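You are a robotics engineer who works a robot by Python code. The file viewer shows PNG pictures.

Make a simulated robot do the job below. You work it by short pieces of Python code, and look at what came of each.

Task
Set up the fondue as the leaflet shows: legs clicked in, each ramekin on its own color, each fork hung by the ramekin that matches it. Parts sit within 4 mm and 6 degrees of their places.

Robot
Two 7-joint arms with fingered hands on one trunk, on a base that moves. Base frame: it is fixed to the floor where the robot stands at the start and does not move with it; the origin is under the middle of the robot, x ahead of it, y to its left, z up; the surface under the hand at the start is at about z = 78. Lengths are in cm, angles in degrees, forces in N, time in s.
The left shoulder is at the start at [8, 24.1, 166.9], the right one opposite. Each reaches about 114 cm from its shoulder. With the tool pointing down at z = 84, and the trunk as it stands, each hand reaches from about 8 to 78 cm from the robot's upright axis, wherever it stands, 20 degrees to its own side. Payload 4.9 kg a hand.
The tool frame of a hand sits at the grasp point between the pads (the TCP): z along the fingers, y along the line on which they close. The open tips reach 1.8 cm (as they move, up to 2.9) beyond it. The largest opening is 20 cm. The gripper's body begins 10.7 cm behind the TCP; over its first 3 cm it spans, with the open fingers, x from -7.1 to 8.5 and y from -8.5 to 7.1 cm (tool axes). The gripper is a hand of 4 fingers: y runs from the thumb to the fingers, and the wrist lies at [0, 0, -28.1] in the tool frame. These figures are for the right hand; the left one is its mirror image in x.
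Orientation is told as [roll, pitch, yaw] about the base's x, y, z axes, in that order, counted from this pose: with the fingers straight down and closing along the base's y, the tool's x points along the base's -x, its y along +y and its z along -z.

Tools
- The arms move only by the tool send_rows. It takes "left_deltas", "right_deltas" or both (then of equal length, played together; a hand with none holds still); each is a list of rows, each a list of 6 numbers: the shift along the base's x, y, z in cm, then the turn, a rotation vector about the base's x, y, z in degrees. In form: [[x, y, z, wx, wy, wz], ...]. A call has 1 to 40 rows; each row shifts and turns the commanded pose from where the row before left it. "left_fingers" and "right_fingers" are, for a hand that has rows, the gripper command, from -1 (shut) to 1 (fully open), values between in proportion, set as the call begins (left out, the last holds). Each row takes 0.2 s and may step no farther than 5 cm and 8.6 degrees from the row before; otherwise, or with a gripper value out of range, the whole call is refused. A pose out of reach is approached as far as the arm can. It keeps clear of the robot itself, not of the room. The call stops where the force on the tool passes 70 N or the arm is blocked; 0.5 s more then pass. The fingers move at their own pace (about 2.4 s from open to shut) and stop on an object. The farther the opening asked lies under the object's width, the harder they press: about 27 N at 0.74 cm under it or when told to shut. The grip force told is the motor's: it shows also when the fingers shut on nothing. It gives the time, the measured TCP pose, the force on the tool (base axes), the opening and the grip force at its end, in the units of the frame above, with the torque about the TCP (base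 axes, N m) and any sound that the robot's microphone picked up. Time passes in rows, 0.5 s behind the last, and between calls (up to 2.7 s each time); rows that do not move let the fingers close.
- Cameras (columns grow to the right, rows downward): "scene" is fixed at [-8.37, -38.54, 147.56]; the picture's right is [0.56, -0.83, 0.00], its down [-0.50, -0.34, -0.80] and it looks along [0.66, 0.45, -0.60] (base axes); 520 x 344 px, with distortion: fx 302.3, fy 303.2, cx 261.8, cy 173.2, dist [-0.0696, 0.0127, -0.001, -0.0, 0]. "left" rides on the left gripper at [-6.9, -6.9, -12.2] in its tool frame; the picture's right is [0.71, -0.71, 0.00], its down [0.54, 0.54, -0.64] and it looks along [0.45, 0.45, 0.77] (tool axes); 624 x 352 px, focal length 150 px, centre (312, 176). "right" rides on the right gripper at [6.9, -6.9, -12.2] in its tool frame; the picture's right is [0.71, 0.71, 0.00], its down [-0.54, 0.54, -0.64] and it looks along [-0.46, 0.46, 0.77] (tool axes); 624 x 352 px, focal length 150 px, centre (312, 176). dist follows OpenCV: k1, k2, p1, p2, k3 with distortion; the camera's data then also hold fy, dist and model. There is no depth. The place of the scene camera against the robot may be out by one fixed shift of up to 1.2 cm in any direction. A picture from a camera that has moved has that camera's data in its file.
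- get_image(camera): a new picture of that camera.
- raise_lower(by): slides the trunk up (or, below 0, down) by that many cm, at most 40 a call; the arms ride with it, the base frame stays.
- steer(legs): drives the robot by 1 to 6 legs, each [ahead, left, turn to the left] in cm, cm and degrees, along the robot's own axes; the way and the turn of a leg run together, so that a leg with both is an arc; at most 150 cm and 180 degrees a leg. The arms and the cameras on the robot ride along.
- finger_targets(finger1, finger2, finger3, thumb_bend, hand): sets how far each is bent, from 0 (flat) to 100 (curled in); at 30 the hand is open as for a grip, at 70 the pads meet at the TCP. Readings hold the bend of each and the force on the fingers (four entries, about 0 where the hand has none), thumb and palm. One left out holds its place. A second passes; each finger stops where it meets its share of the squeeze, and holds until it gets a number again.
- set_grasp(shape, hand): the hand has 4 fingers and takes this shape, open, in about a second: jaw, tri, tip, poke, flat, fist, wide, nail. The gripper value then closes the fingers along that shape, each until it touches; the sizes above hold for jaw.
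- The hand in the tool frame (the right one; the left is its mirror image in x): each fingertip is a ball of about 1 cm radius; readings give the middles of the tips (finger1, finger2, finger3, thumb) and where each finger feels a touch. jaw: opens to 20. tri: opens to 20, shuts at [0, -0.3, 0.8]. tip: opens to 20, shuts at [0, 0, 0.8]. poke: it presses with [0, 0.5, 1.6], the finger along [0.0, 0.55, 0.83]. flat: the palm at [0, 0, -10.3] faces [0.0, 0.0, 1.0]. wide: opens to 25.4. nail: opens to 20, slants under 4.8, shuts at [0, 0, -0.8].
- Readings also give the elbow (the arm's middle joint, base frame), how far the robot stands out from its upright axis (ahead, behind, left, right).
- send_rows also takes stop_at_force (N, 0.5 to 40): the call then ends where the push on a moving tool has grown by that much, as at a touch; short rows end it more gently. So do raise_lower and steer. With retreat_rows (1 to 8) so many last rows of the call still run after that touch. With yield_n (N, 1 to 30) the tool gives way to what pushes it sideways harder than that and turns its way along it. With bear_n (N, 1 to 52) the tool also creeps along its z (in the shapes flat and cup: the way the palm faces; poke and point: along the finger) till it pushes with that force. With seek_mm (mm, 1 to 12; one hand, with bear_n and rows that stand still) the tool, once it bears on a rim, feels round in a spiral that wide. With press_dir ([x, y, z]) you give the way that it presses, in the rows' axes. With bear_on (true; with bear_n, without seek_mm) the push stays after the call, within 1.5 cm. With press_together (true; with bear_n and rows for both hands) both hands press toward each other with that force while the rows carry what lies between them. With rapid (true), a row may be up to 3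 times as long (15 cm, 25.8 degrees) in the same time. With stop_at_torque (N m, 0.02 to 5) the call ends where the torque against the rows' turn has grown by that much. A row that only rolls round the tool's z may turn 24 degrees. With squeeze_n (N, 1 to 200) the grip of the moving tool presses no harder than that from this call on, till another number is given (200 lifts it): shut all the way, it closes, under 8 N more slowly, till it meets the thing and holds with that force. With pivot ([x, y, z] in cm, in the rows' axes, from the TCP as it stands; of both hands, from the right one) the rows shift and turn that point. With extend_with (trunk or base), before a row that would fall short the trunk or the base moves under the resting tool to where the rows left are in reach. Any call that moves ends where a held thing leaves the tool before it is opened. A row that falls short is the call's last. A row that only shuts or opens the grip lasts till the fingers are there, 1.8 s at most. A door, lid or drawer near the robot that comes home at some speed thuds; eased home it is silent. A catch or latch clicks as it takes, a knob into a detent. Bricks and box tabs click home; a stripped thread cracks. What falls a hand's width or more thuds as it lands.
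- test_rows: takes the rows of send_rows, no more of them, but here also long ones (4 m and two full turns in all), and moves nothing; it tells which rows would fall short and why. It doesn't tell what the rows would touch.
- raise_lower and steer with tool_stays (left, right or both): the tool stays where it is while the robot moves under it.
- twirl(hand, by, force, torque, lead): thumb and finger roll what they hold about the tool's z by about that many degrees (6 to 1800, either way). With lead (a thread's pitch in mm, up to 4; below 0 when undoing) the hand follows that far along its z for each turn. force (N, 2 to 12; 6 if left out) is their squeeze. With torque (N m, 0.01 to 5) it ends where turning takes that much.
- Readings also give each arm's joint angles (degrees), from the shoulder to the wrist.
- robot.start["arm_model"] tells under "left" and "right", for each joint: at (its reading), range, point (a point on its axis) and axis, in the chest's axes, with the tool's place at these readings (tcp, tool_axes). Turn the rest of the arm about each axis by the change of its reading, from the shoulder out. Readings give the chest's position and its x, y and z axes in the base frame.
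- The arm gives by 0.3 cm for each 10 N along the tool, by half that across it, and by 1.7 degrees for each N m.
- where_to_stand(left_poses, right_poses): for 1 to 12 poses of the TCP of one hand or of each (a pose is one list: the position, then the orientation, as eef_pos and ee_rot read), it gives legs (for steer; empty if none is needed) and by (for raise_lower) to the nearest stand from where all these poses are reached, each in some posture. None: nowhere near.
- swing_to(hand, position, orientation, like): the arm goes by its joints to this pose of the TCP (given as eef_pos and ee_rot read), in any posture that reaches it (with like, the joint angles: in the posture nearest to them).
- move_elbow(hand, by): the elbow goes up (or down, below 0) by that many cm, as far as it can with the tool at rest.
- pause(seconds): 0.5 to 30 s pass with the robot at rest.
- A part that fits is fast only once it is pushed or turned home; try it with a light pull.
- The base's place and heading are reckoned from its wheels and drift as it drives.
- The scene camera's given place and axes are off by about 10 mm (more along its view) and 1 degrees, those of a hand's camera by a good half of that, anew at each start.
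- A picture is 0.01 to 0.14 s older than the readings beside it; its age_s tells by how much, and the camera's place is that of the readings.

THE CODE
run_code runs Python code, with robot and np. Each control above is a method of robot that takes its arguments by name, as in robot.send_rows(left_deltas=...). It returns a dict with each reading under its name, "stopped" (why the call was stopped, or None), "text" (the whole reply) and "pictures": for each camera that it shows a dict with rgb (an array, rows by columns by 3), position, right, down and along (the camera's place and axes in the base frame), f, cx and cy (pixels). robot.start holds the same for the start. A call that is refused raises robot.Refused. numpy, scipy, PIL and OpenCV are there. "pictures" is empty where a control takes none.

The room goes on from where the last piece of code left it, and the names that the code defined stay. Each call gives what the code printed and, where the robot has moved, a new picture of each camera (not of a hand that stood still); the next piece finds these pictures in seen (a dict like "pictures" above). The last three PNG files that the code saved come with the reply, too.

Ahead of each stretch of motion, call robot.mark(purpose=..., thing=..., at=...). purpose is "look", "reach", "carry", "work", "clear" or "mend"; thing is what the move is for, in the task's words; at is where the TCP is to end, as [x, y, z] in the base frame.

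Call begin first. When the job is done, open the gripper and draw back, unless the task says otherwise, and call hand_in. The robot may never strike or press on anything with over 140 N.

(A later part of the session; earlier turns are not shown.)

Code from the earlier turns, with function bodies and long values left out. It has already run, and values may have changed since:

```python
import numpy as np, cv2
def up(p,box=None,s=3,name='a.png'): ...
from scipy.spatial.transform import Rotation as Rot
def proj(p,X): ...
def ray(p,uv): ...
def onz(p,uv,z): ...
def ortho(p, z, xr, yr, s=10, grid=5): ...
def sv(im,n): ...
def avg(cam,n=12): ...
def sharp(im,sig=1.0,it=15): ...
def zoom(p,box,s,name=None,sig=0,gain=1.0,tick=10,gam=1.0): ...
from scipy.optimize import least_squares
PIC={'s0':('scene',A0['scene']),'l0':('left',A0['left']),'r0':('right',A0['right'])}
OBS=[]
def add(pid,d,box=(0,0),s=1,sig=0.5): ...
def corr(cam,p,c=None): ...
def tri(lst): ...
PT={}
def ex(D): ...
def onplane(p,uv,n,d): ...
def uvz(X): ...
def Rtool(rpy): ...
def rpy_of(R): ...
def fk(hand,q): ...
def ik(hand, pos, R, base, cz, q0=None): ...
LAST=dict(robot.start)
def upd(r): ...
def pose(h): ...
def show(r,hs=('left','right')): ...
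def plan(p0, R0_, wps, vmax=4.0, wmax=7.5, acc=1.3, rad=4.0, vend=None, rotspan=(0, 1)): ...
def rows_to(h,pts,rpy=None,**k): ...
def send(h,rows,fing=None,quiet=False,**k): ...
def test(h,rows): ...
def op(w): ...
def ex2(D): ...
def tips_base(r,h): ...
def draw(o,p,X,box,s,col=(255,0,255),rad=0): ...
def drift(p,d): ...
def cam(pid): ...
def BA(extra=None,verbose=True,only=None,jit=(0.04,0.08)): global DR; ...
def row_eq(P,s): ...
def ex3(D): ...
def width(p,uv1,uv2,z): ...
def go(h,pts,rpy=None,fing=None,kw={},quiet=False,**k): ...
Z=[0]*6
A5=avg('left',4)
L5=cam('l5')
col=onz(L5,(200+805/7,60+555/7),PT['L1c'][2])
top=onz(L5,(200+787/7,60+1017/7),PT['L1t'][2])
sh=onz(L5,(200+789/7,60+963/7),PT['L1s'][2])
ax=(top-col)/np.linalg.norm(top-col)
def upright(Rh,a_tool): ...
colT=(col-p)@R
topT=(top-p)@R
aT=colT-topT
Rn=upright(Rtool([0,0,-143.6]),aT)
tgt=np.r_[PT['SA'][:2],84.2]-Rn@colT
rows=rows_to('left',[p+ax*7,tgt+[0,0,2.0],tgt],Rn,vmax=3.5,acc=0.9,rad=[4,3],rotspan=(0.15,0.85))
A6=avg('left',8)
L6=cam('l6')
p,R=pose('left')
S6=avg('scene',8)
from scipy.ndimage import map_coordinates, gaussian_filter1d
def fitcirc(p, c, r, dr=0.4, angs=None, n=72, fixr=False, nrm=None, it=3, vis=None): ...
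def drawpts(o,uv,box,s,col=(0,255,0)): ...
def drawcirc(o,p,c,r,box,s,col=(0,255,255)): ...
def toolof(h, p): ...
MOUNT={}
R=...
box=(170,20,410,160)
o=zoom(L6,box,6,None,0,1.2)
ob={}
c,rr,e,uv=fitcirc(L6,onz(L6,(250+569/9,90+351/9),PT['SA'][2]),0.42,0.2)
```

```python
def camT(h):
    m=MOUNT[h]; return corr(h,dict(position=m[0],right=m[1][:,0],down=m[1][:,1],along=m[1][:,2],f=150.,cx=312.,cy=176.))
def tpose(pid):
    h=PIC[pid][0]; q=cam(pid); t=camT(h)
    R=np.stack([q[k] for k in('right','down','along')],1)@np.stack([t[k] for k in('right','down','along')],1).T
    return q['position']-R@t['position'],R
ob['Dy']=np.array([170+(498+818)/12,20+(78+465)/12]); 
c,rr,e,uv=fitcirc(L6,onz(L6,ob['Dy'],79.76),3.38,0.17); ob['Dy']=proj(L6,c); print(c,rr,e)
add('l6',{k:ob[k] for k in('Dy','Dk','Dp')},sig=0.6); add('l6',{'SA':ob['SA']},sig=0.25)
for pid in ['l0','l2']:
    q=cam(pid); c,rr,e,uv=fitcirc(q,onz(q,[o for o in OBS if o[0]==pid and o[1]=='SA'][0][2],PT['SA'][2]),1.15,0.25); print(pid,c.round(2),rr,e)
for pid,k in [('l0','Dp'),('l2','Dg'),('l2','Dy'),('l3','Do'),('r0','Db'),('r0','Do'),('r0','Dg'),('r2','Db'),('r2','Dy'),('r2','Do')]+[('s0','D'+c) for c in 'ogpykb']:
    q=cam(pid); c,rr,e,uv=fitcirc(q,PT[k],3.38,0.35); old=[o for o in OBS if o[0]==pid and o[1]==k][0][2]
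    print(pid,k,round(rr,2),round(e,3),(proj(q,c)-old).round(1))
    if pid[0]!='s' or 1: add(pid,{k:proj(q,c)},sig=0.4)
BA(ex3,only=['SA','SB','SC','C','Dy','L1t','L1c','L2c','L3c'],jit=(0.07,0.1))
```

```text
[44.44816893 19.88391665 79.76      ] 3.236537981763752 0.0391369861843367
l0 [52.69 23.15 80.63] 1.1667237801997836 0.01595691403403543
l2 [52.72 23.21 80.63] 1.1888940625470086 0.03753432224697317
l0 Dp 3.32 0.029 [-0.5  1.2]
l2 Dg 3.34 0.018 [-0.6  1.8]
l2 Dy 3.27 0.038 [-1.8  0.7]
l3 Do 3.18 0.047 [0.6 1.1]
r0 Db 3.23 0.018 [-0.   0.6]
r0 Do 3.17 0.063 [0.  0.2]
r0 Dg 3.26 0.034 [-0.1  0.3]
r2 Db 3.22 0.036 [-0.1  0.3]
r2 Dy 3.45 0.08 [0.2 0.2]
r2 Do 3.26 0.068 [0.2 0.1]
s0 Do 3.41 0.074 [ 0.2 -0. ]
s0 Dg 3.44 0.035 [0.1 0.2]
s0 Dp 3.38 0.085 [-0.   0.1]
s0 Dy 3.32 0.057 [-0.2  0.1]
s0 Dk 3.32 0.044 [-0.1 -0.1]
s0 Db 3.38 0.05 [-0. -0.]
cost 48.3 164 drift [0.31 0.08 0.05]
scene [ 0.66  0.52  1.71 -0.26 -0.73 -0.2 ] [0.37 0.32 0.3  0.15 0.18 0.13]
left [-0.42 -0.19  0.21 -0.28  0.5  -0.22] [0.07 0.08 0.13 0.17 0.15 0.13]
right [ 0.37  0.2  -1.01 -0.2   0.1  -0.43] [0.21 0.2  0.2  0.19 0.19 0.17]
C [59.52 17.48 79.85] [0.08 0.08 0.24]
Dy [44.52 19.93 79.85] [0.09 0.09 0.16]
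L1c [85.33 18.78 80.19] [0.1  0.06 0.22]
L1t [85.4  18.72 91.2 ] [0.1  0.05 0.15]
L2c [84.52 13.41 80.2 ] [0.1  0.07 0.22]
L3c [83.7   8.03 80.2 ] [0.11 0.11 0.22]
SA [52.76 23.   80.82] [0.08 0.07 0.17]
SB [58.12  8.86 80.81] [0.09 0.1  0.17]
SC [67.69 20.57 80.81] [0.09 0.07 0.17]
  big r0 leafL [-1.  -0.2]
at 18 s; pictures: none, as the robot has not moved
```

```python
def ontool(h,uv,z): return onz(camT(h),uv,z)
a4,R4=tpose('l5'); ZC=a4[2]-PT['L1c'][2]; ZT=a4[2]-PT['L1t'][2]; print(ZC,ZT)
L6=cam('l6'); a6,R6=tpose('l6')
box=(290,110,340,160); o=zoom(L6,box,20,None,0,1.3)
c0=a6+R6@ontool('left',(314.67,140.56),ZC)
c,rr,e,uv=fitcirc(L6,c0,1.07,0.2,angs=np.arange(60,285,5)); drawpts(o,uv,box,20); print('foot',c.round(2),rr,e,((c-a6)@R6).round(2))
foot=c
s_,rr,e,uv=fitcirc(L6,onz(L6,ob['SA'],PT['SA'][2]),0.42,0.2); drawpts(o,uv,box,20); print('hole',s_.round(2),rr,e)
drawcirc(o,L6,s_,1.17,box,20); sv(o,'a.png')
topT=ontool('left',(250+561/9,90+1047/9),ZT); top=a6+R6@topT; print('top',topT.round(2),top.round(2),'tilt',np.degrees((top-foot)[:2]/11))
print('shift',(s_-foot).round(2))
```

```text
7.145563637529037 -3.8628558533249873
foot [52.82 23.25 84.31] 1.0929303376096777 0.012834545368693995 [ 0.03 -0.11  7.15]
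hole [52.77 22.98 80.82] 0.42008013335078725 0.007542366008491563
top [ 0.11  0.49 -3.86] [52.75 23.24 95.34] tilt [-0.39321097 -0.05202901]
shift [-0.05 -0.27 -3.49]
at 18 s; pictures: a.png
```

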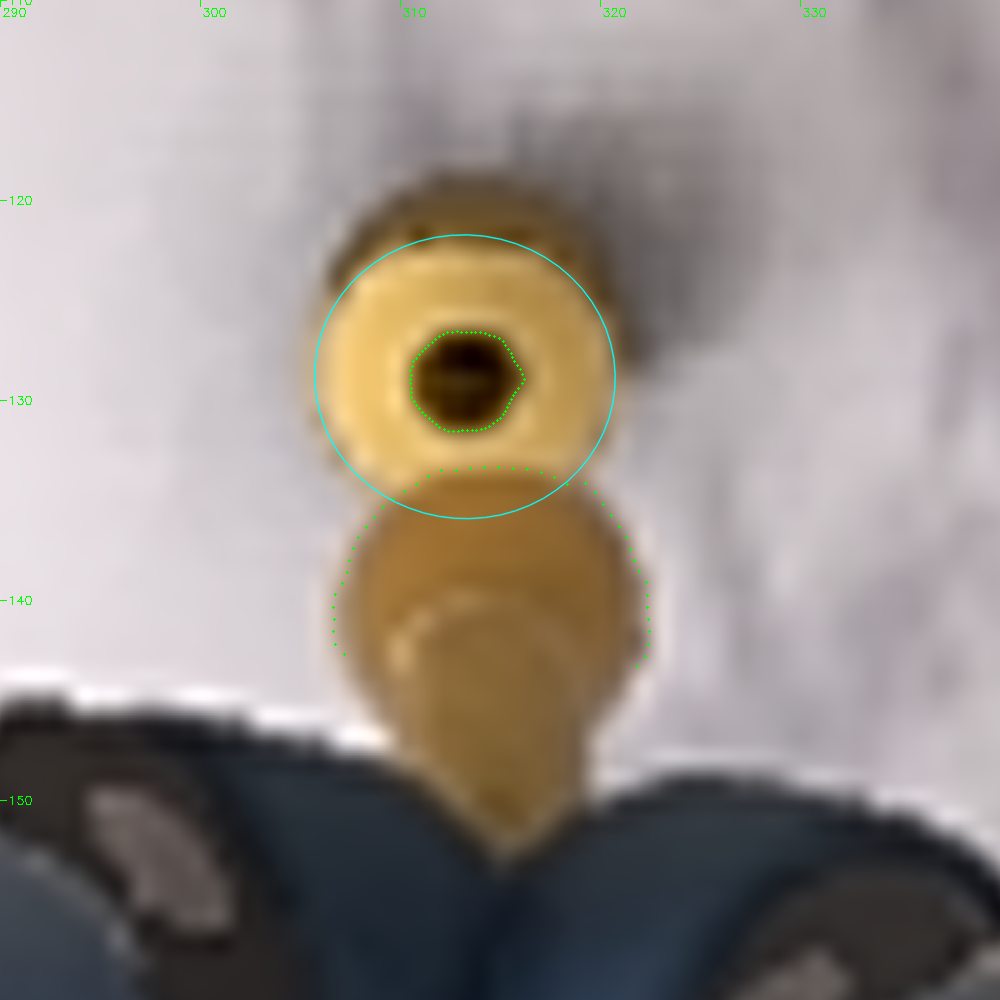

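```python
p,R=pose('left')
robot.mark(purpose='work',thing='leg',at=(p+[-0.05,-0.27,-3.5]).tolist())
rows=[[-0.03,-0.15,-0.4,0,0,0],[-0.02,-0.12,-0.5,0,0,0]]+[[0,0,-0.4,0,0,0]]*3+[[0,0,-0.25,0,0,0]]*7
r=send('left',rows,stop_at_force=6)
A7=avg('left',4); zoom(A7,(280,110,350,220),9,'a.png',0,1.3)
```

```text
t 20.3 stopped: stopped in row 8 (left hand): the force on the tool changed by as much as was asked; the commanded pose now lies on the row's line, as far along as the tool got
left [52.46, 23.16, 89.52] [3.3, 0.7, -143.9] F [0.3, -0.1, -0.5] T [0.03, 0.03, 0.04] w 0.46 g 26.7
   bend [69.0, 67.0, 69.0, 70.0] ff [24.8, 27.4, 25.7, 0.1, 26.7, 0.0] tips [[-1.32, -0.01, 0.79], [0.01, 1.63, 0.93], [1.39, -0.02, 0.73], [0.03, -1.01, 0.8]] q [8.2, -24.0, -17.2, 109.1, -5.4, -82.9, -37.4] el [11.89, 36.71, 124.51]
  > left_touch: [[-0.62, 0.08, 0.73], [-0.03, 0.97, 0.82], [0.67, 0.11, 0.81], [-0.01, -0.4, 0.8]]
  > left joints allow a turn about the tool's z of: [190.0, 0.0]
  > stopped in row 8 (left hand): the force on the tool changed by as much as was asked; the commanded pose now lies on the row's line, as far along as the tool got
at 20 s; pictures: scene, left, a.png
```

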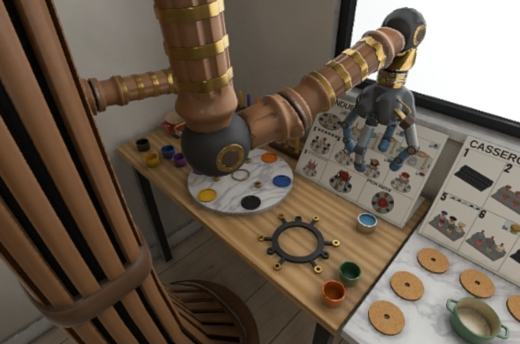

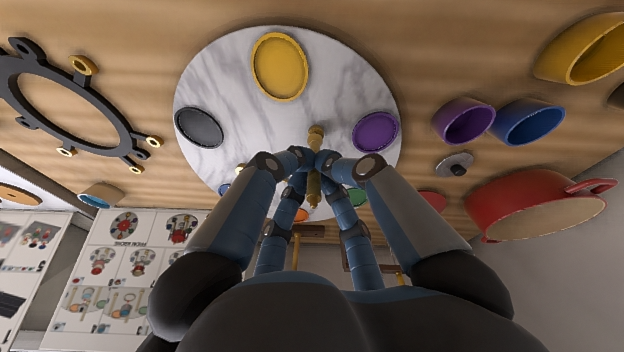

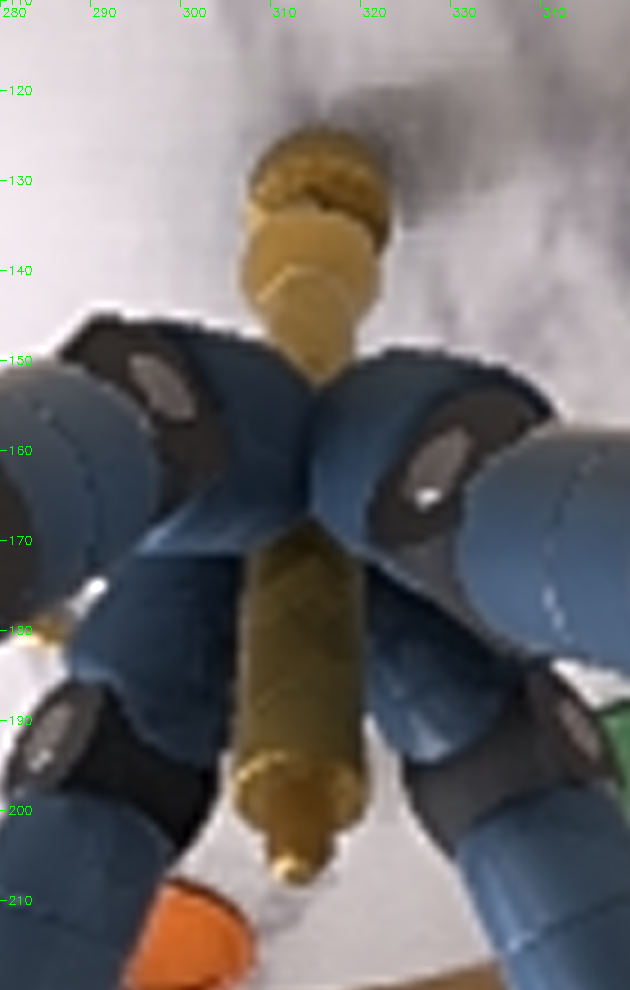

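```python
A7=avg('left',8); PIC['l7']=('left',A7); L7=cam('l7'); a7,R7=tpose('l7')
box=(295,115,335,155); o=zoom(L7,box,24,None,0,1.3)
c0=a7+R7@ontool('left',(314.67,140.56),ZC)
foot,rr,e,uv=fitcirc(L7,c0,1.07,0.2,angs=np.arange(60,285,5)); drawpts(o,uv,box,24); print('foot',foot.round(2),rr,e,((foot-a7)@R7).round(2))
drawcirc(o,L7,np.r_[foot[:2],PT['SA'][2]],1.17,box,24); drawcirc(o,L7,np.r_[foot[:2],PT['SA'][2]],0.42,box,24); drawcirc(o,L7,np.r_[foot[:2],PT['SA'][2]-1.2],1.17,box,24,(255,0,255))
sv(o,'a.png')
# platter shift between the two pictures, from its discs
for k,r0 in [('Dk',3.4),('Dp',3.37)]:
    c7,*_=fitcirc(L7,PT[k],r0,0.3); c6,*_=fitcirc(L6,PT[k],r0,0.3); print(k,c6.round(2),c7.round(2))
print(PT['SA'])
```

```text
foot [52.66 22.97 82.11] 1.1100030256165672 0.02243989162884974 [-0.01 -0.14  7.14]
Dk [50.05  5.67 79.86] [49.83  5.84 79.86]
Dp [54.23 31.65 79.86] [54.03 31.68 79.86]
[52.76154029 22.99662561 80.82087489]
at 20 s; pictures: a.png
```

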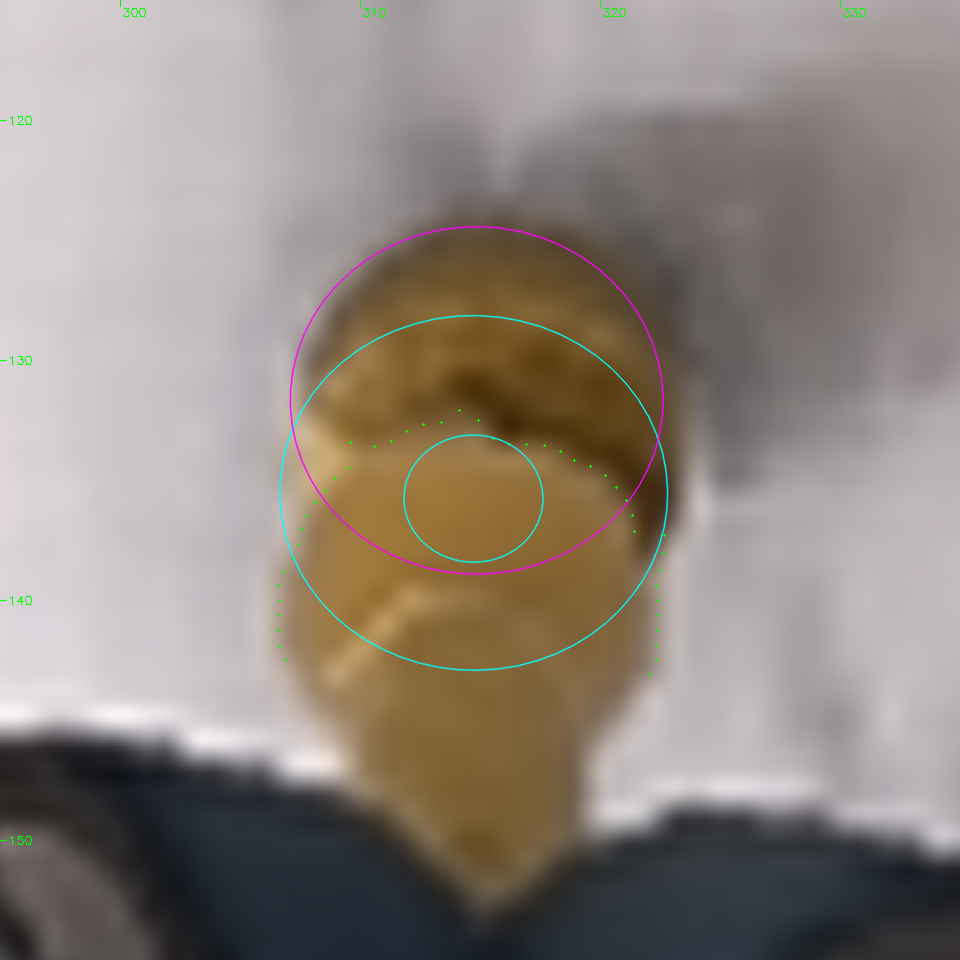

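```python
r=send('left',[[-0.12,0.1,0,0,0,0]],quiet=True)
r=send('left',[Z]*5,bear_n=22,seek_mm=3,press_dir=[0,0,-1])
A8=avg('left',4); zoom(A8,(280,110,350,220),9,'a.png',0,1.3)
```

```text
t 23.6 stopped: stopped in row 5 (left hand): it sank and bears again, or is held from two sides; the commanded pose is now the measured one
left [52.41, 23.3, 88.32] [3.3, 0.3, -143.8] F [-1.0, -0.2, 0.5] T [0.04, 0.05, 0.01] w 0.46 g 26.9
   bend [69.0, 67.0, 69.0, 70.0] ff [26.5, 27.4, 25.5, 0.0, 28.2, 0.0] tips [[-1.32, -0.01, 0.79], [0.01, 1.63, 0.93], [1.39, -0.02, 0.73], [0.03, -1.01, 0.8]] q [8.1, -23.7, -16.7, 107.5, -4.8, -81.8, -37.7] el [11.96, 36.57, 124.16]
  > left_mean force: [-0.23, 0.39, 4.78]
  > left_touch: [[-0.64, 0.07, 0.81], [-0.05, 1.11, 0.81], [0.71, 0.2, 0.82], [-0.07, -0.33, 0.7]]
  > right_mean force: [0.17, 0.07, 0.01]
  > left joints allow a turn about the tool's z of: [190.0, 0.0]
  > the left tool went since the first touch: [0.13, 0.01, -0.08]
  > heard: snap
  > stopped in row 5 (left hand): it sank and bears again, or is held from two sides; the commanded pose is now the measured one
at 24 s; pictures: scene, left, a.png
```

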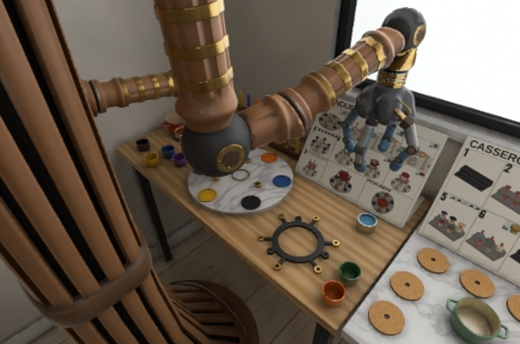

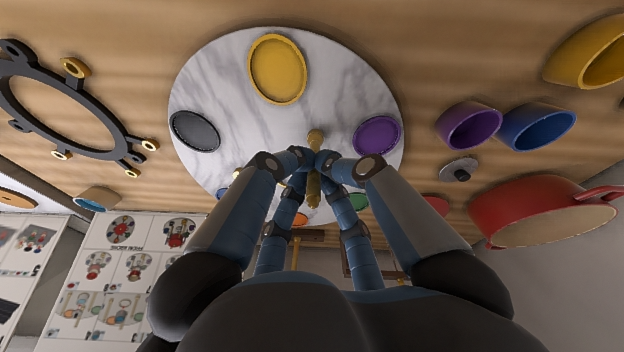

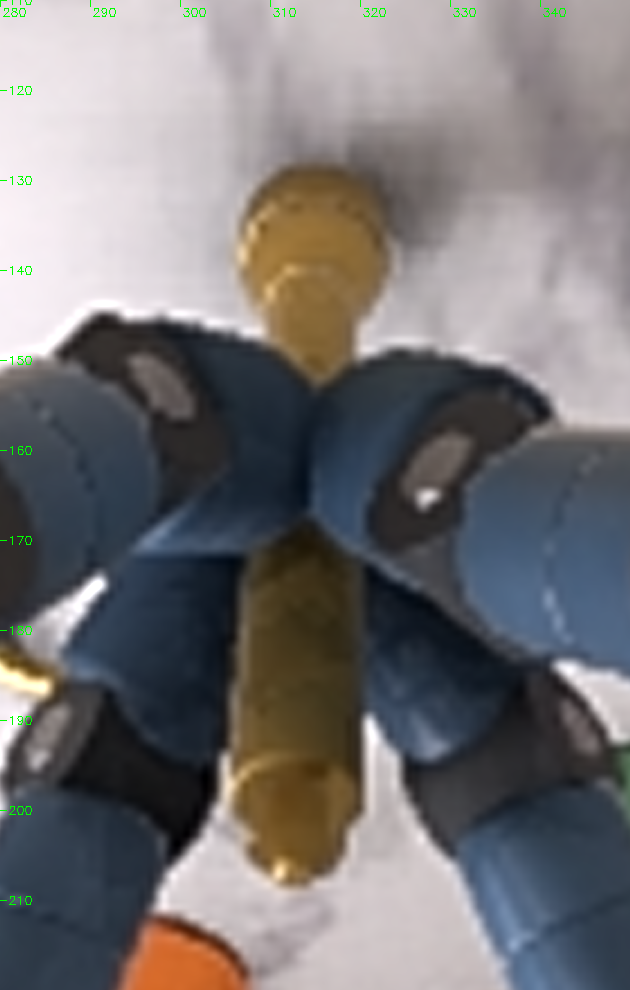

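```python
r=send('left',[[0,0,0.07,0,0,0]]*6,stop_at_force=4)
```

```text
t 24.9 stopped: stopped in row 4 (left hand): the force on the tool changed by as much as was asked; the commanded pose now lies on the row's line, as far along as the tool got
left [52.41, 23.3, 88.33] [3.3, 0.3, -143.8] F [-1.4, 0.2, -2.9] T [0.02, 0.07, -0.01] w 0.46 g 27.4
   bend [69.0, 67.0, 69.0, 70.0] ff [26.3, 27.3, 25.1, 0.1, 27.8, 0.0] tips [[-1.32, -0.01, 0.79], [0.01, 1.63, 0.93], [1.39, -0.02, 0.73], [0.03, -1.01, 0.8]] q [8.1, -23.7, -16.7, 107.4, -4.9, -81.7, -37.6] el [11.96, 36.57, 124.16]
  > left_touch: [[-0.61, 0.05, 0.8], [-0.03, 0.99, 0.73], [0.72, 0.1, 0.85], [-0.01, -0.41, 0.87]]
  > left joints allow a turn about the tool's z of: [190.0, 0.0]
  > stopped in row 4 (left hand): the force on the tool changed by as much as was asked; the commanded pose now lies on the row's line, as far along as the tool got
at 25 s; pictures: scene
```

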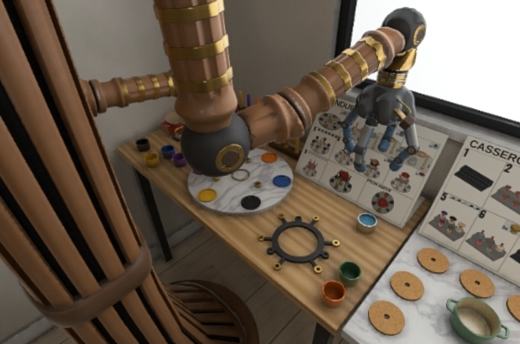

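```python
def release(h,w,pts,rpy=None,**k):
    rows=np.r_[[Z],rows_to(h,pts,rpy,**k)]; assert len(rows)<=40,len(rows)
    return send(h,rows,op(w))
RG=Rtool([0,0,-143.6]); GOFF=np.array([0.04,0.31,0])
p,R=pose('left'); SAfinal=p+R@np.array([0.0,-0.12,7.15]); print(SAfinal)
leg=PT['L2c']*0.4+PT['L2t']*0.6; tgt=np.r_[leg[:2],87.3]-RG@GOFF
robot.mark(purpose='clear',thing='leg',at=(p+[0,0,8]).tolist())
r=send('left',[Z],op(4.5),quiet=True)
robot.mark(purpose='reach',thing='leg',at=tgt.tolist())
r=go('left',[p+[0,0,10],tgt+[0,0,11],tgt],RG,rad=[3.5,4],rotspan=(0.15,0.75),acc=1.1)
A=avg('left',6); PIC['l9']=('left',A)
L=cam('l9'); box=(200,60,420,220); o=zoom(L,box,7,None,0,1.9); draw(o,L,tips_base(LAST,'left'),box,7,rad=1)
draw(o,L,[PT[k] for k in ['L2c','L3c','L2t','L3t']],box,7,(0,255,255)); sv(o,'a.png')
```

```text
[52.61251735 23.08663897 81.18504627]
t 30.0 stopped: None
left [84.45, 13.57, 87.28] [0.0, -0.1, -143.7] F [0.5, 0.1, -0.3] T [0.04, 0.05, 0.0] w 4.4 g 0.0
   bend [61.0, 61.0, 61.0, 61.0] ff [0.0, 0.0, 0.0, 0.0, 0.0, 0.0] tips [[-3.14, -0.02, 0.84], [0.03, 3.26, 0.71], [3.14, 0.0, 0.85], [-0.01, -3.21, 0.89]] q [-1.7, 26.2, -22.4, 53.1, 9.9, -77.7, -25.2] el [48.69, 31.9, 128.43]
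  > left joints allow a turn about the tool's z of: [160.0, -210.0]
at 30 s; pictures: scene, left, a.png
```

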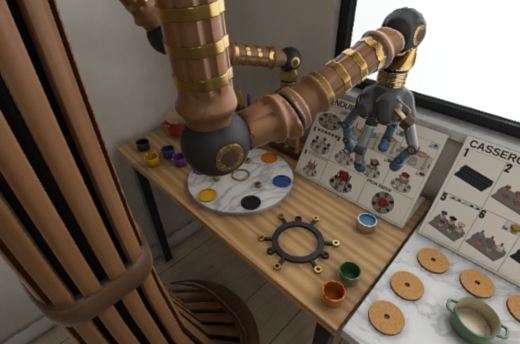

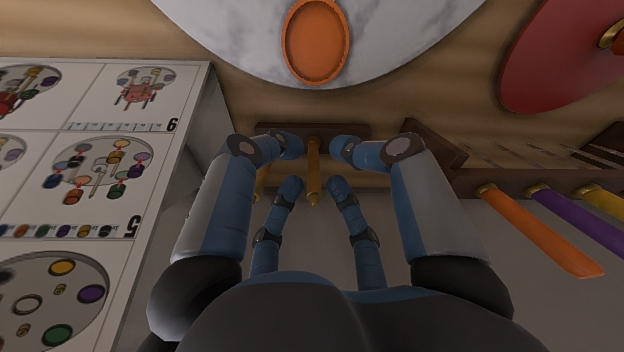

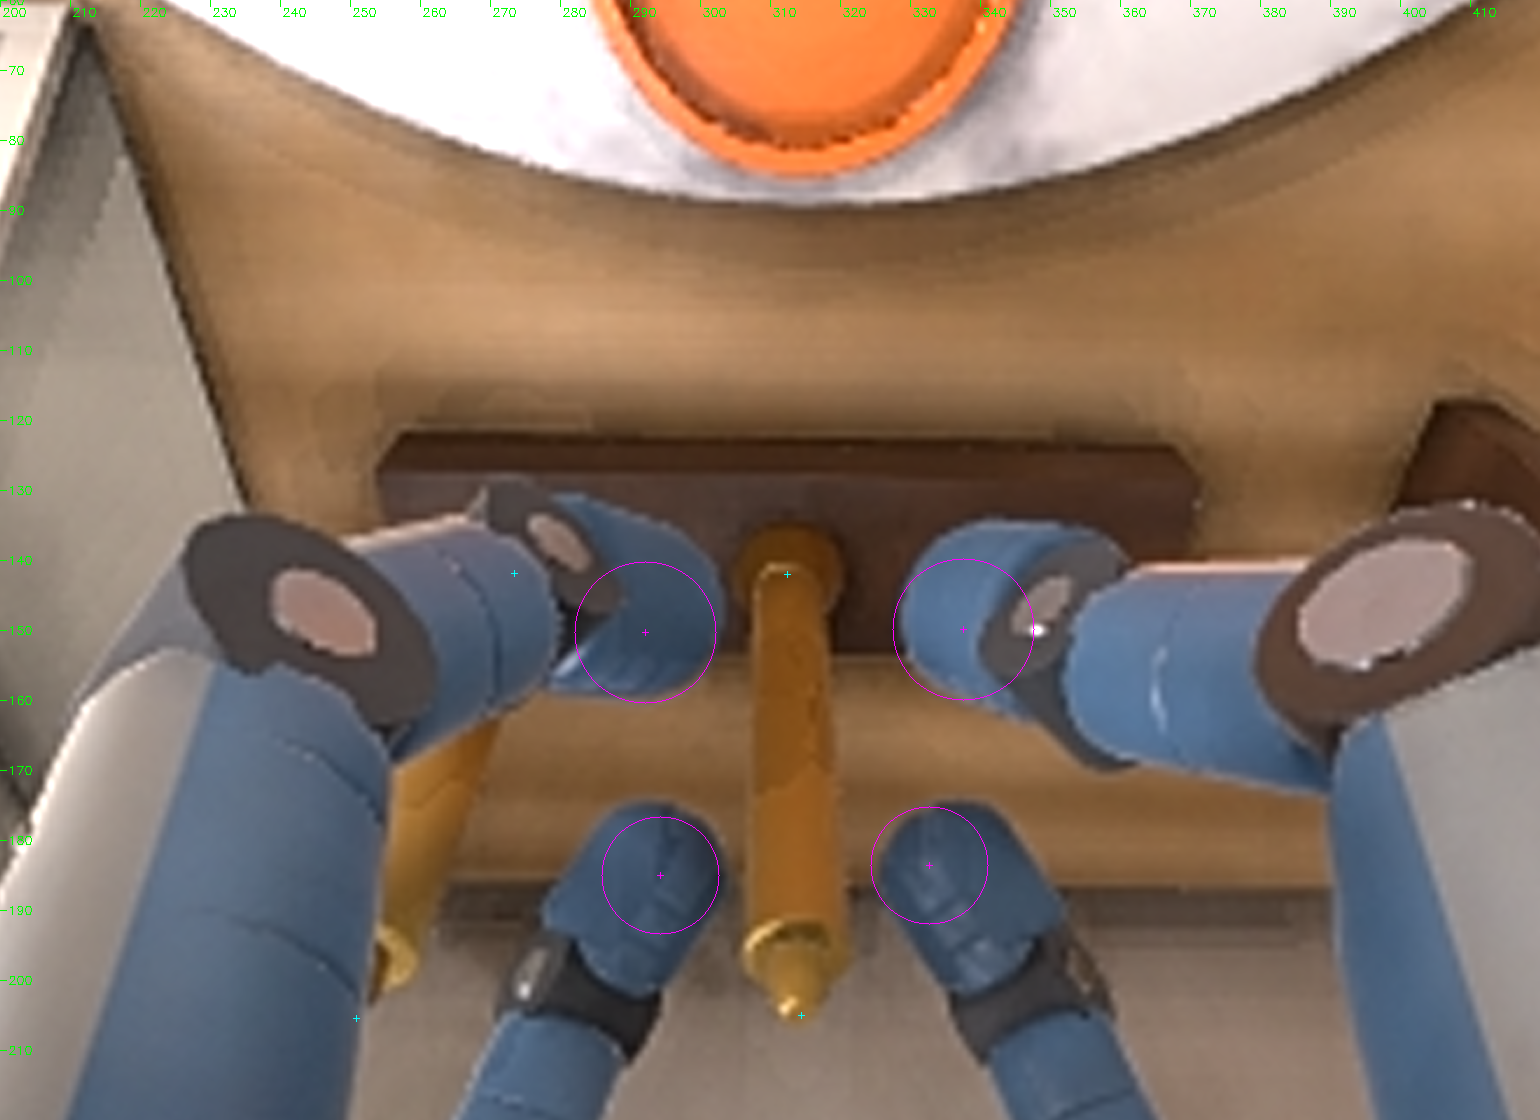

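```python
r=send('left',[Z],-1)
A=avg('left',6); PIC['l10']=('left',A)
def legview(pid,name='a.png',gain=1.9):
    L=cam(pid); a,R=tpose(pid); box=(285,115,345,215); o=zoom(L,box,11,None,0,gain)
    c0=a+R@ontool('left',(313.5,141),ZC)
    foot,rr,e,uv=fitcirc(L,c0,1.09,0.3,angs=np.arange(60,285,5),fixr=True); drawpts(o,uv,box,11)
    drawcirc(o,L,foot,1.09,box,11); sv(o,name); fT=(foot-a)@R; print('foot',foot.round(2),'tool',fT.round(2),round(e,3)); return fT
fT=legview('l10')
```

```text
t 32.3 stopped: None
left [84.42, 13.53, 87.3] [0.1, 0.0, -143.7] F [0.6, -0.1, 0.7] T [0.03, -0.01, 0.01] w 0.96 g 19.0
   bend [69.0, 68.0, 69.0, 68.0] ff [16.3, 17.4, 16.9, 0.0, 17.5, 0.1] tips [[-1.34, -0.02, 0.71], [0.03, 1.45, 0.8], [1.34, 0.0, 0.82], [0.02, -1.15, 0.67]] q [-1.7, 26.1, -22.5, 53.4, 9.8, -77.7, -25.1] el [48.99, 32.01, 128.66]
  > left_mean force: [-0.03, -0.24, 0.26]
  > left_touch: [[-0.69, -0.02, 0.72], [-0.05, 0.76, 0.76], [0.58, -0.03, 0.83], [-0.05, -0.5, 0.71]]
  > right_mean force: [-0.08, -0.03, 0.0]
  > left joints allow a turn about the tool's z of: [160.0, -210.0]
foot [84.61 13.36 80.31] tool [0.03 0.18 7.15] 0.032
at 32 s; pictures: scene, left, a.png
```

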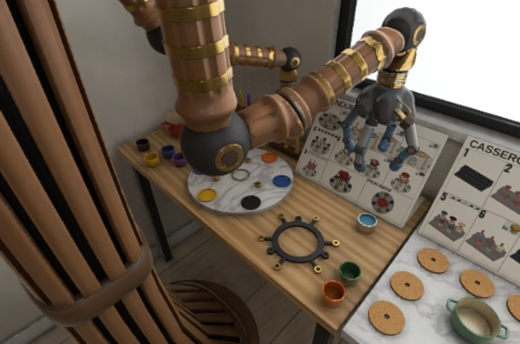

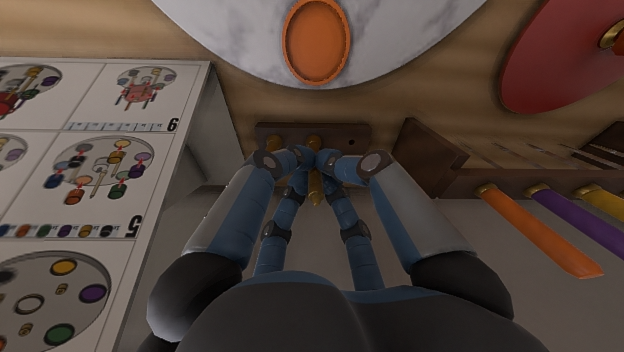

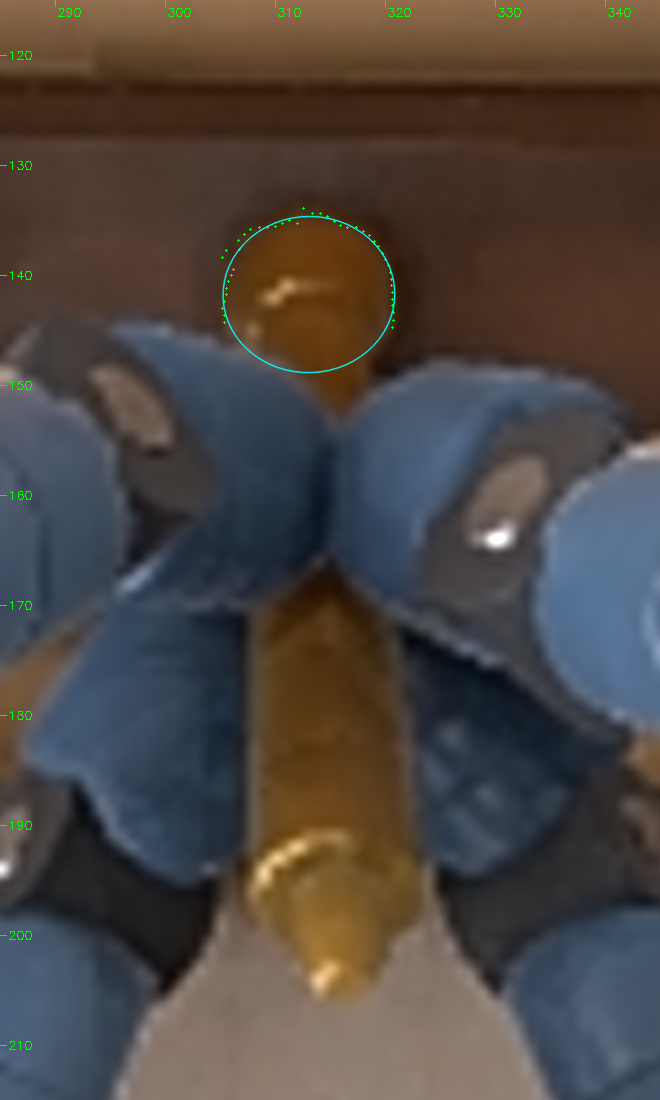

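```python
def carry_leg(sock,fT,top_uv,ZT_=None,via=[]):
    p,R=pose('left'); tT=ontool('left',top_uv,ZT if ZT_ is None else ZT_); aT=fT-tT; ax=-R@aT/np.linalg.norm(aT)
    Rn=upright(Rtool([0,0,-143.6]),aT); print('top',tT.round(2),rpy_of(Rn).round(1))
    tgt=np.r_[PT[sock][:2],84.2]-Rn@fT
    robot.mark(purpose='carry',thing='leg',at=tgt.tolist())
    return go('left',[p+ax*7]+via+[tgt+[0,0,2.0],tgt],Rn,vmax=3.5,acc=0.9,rad=3.5,rotspan=(0.15,0.85))
r=carry_leg('SB',fT,(315.9,204.1))
A=avg('left',8); PIC['l11']=('left',A)
def hover_leg(pid,sock,zs=81.15):
    L=cam(pid); a,R=tpose(pid); box=(285,110,345,215); o=zoom(L,box,11,None,0,1.3)
    c0=a+R@fT
    foot,rr,e,uv=fitcirc(L,c0,1.09,0.25,angs=np.arange(60,285,5),fixr=True); drawpts(o,uv,box,11); print('foot',foot.round(2),((foot-a)@R).round(2),round(e,3))
    s_,rr,e,uv=fitcirc(L,onz(L,proj(L,PT[sock]),zs),0.42,0.35); drawpts(o,uv,box,11); print('hole',s_.round(2),round(rr,2),round(e,3))
    drawcirc(o,L,s_,1.17,box,11); sv(o,'a.png'); print('shift',(s_-foot).round(2)); add(pid,{sock:proj(L,s_)},sig=0.25)
    return s_-foot,foot
d,foot=hover_leg('l11','SB')
```

```text
top [ 0.11  0.08 -3.86] [  -0.6    0.4 -143.6]
t 36.3 stopped: None
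left [58.04, 9.05, 91.42] [-0.6, 0.2, -143.6] F [-0.5, -0.5, -2.3] T [0.0, 0.02, 0.0] w 0.98 g 27.5
   bend [69.0, 68.0, 69.0, 68.0] ff [22.8, 24.2, 23.2, 0.0, 24.7, 0.1] tips [[-1.36, 0.02, 0.71], [0.03, 1.45, 0.8], [1.29, -0.02, 0.65], [0.03, -1.07, 0.76]] q [-2.1, -4.4, -29.7, 96.2, -2.6, -92.8, -13.5] el [26.25, 35.6, 121.91]
  > left_touch: [[-0.7, -0.07, 0.7], [0.0, 0.81, 0.82], [0.68, 0.0, 0.75], [0.08, -0.53, 0.71]]
  > left joints allow a turn about the tool's z of: [160.0, -180.0]
foot [58.15  8.9  84.25] [-0.05  0.12  7.15] 0.014
hole [57.99  8.84 81.15] 0.39 0.007
shift [-0.17 -0.06 -3.1 ]
at 36 s; pictures: scene, left, a.png
```

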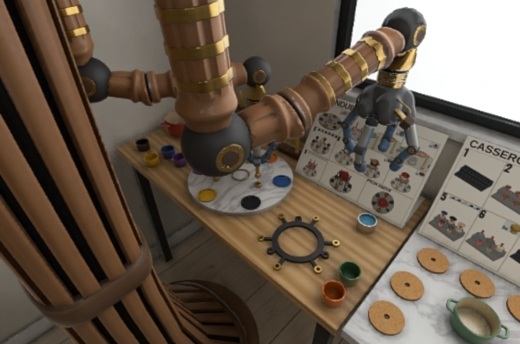

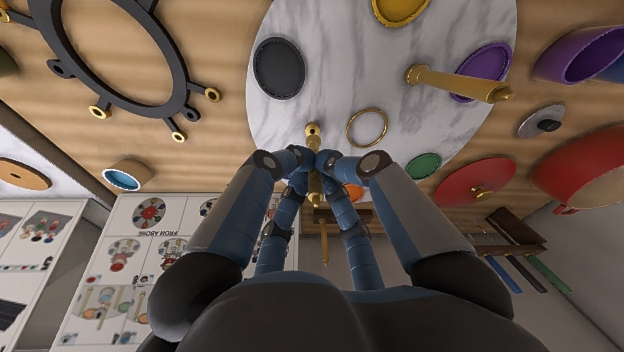

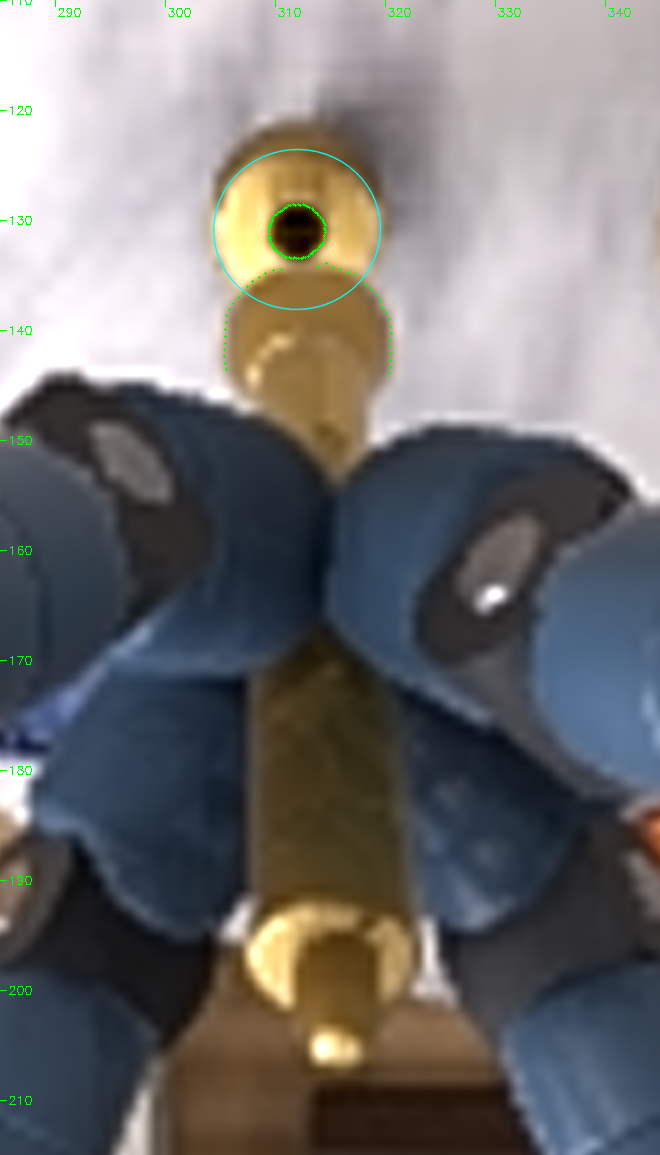

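```python
def seat_leg(d):
    p,R=pose('left'); robot.mark(purpose='work',thing='leg',at=(p+d).tolist())
    dz=d[2]+1.45
    r=send('left',[[d[0]*.5,d[1]*.5,dz*.3,0,0,0],[d[0]*.5,d[1]*.5,dz*.45,0,0,0],[0,0,dz*.25,0,0,0]],quiet=True)
    print(r['left_eef_pos'],r['left_contact_force'])
    return send('left',[Z]*5,bear_n=22,seek_mm=3,press_dir=[0,0,-1])
r=seat_leg(d)
o=zoom(PIC['l11'][1],(60,185,200,330),9,None,0,1.3,tick=0); sv(np.rot90(o,2).copy(),'b.png')
o=zoom(PIC['l6'][1],(50,195,210,330),9,None,0,1.3,tick=0); sv(np.rot90(o,2).copy(),'c.png')
```

```text
[57.75, 8.8, 89.67] [0.0, 0.4, -1.1]
t 40.2 stopped: stopped in row 5 (left hand): it sank and bears again, or is held from two sides; the commanded pose is now the measured one
left [58.08, 8.93, 88.29] [-0.6, 1.0, -143.7] F [-1.3, 0.6, 1.8] T [-0.02, 0.03, 0.0] w 1.03 g 27.3
   bend [69.0, 69.0, 69.0, 68.0] ff [25.7, 25.7, 24.9, 0.1, 27.1, 0.0] tips [[-1.36, 0.02, 0.71], [-0.06, 1.45, 0.64], [1.29, -0.02, 0.65], [0.01, -1.12, 0.71]] q [-2.6, -4.1, -29.8, 91.6, -3.2, -88.3, -12.7] el [26.56, 35.58, 121.65]
  > left_mean force: [-0.16, 0.69, 3.13]
  > left_touch: [[-0.72, -0.02, 0.74], [-0.09, 0.82, 0.71], [0.69, 0.03, 0.68], [-0.02, -0.58, 0.72]]
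  > right_mean force: [-0.01, 0.15, 0.15]
  > left joints allow a turn about the tool's z of: [160.0, -180.0]
  > the left tool went since the first touch: [0.01, 0.08, -0.09]
  > heard: snap
  > stopped in row 5 (left hand): it sank and bears again, or is held from two sides; the commanded pose is now the measured one
at 40 s; pictures: scene, left, b.png, c.png
```

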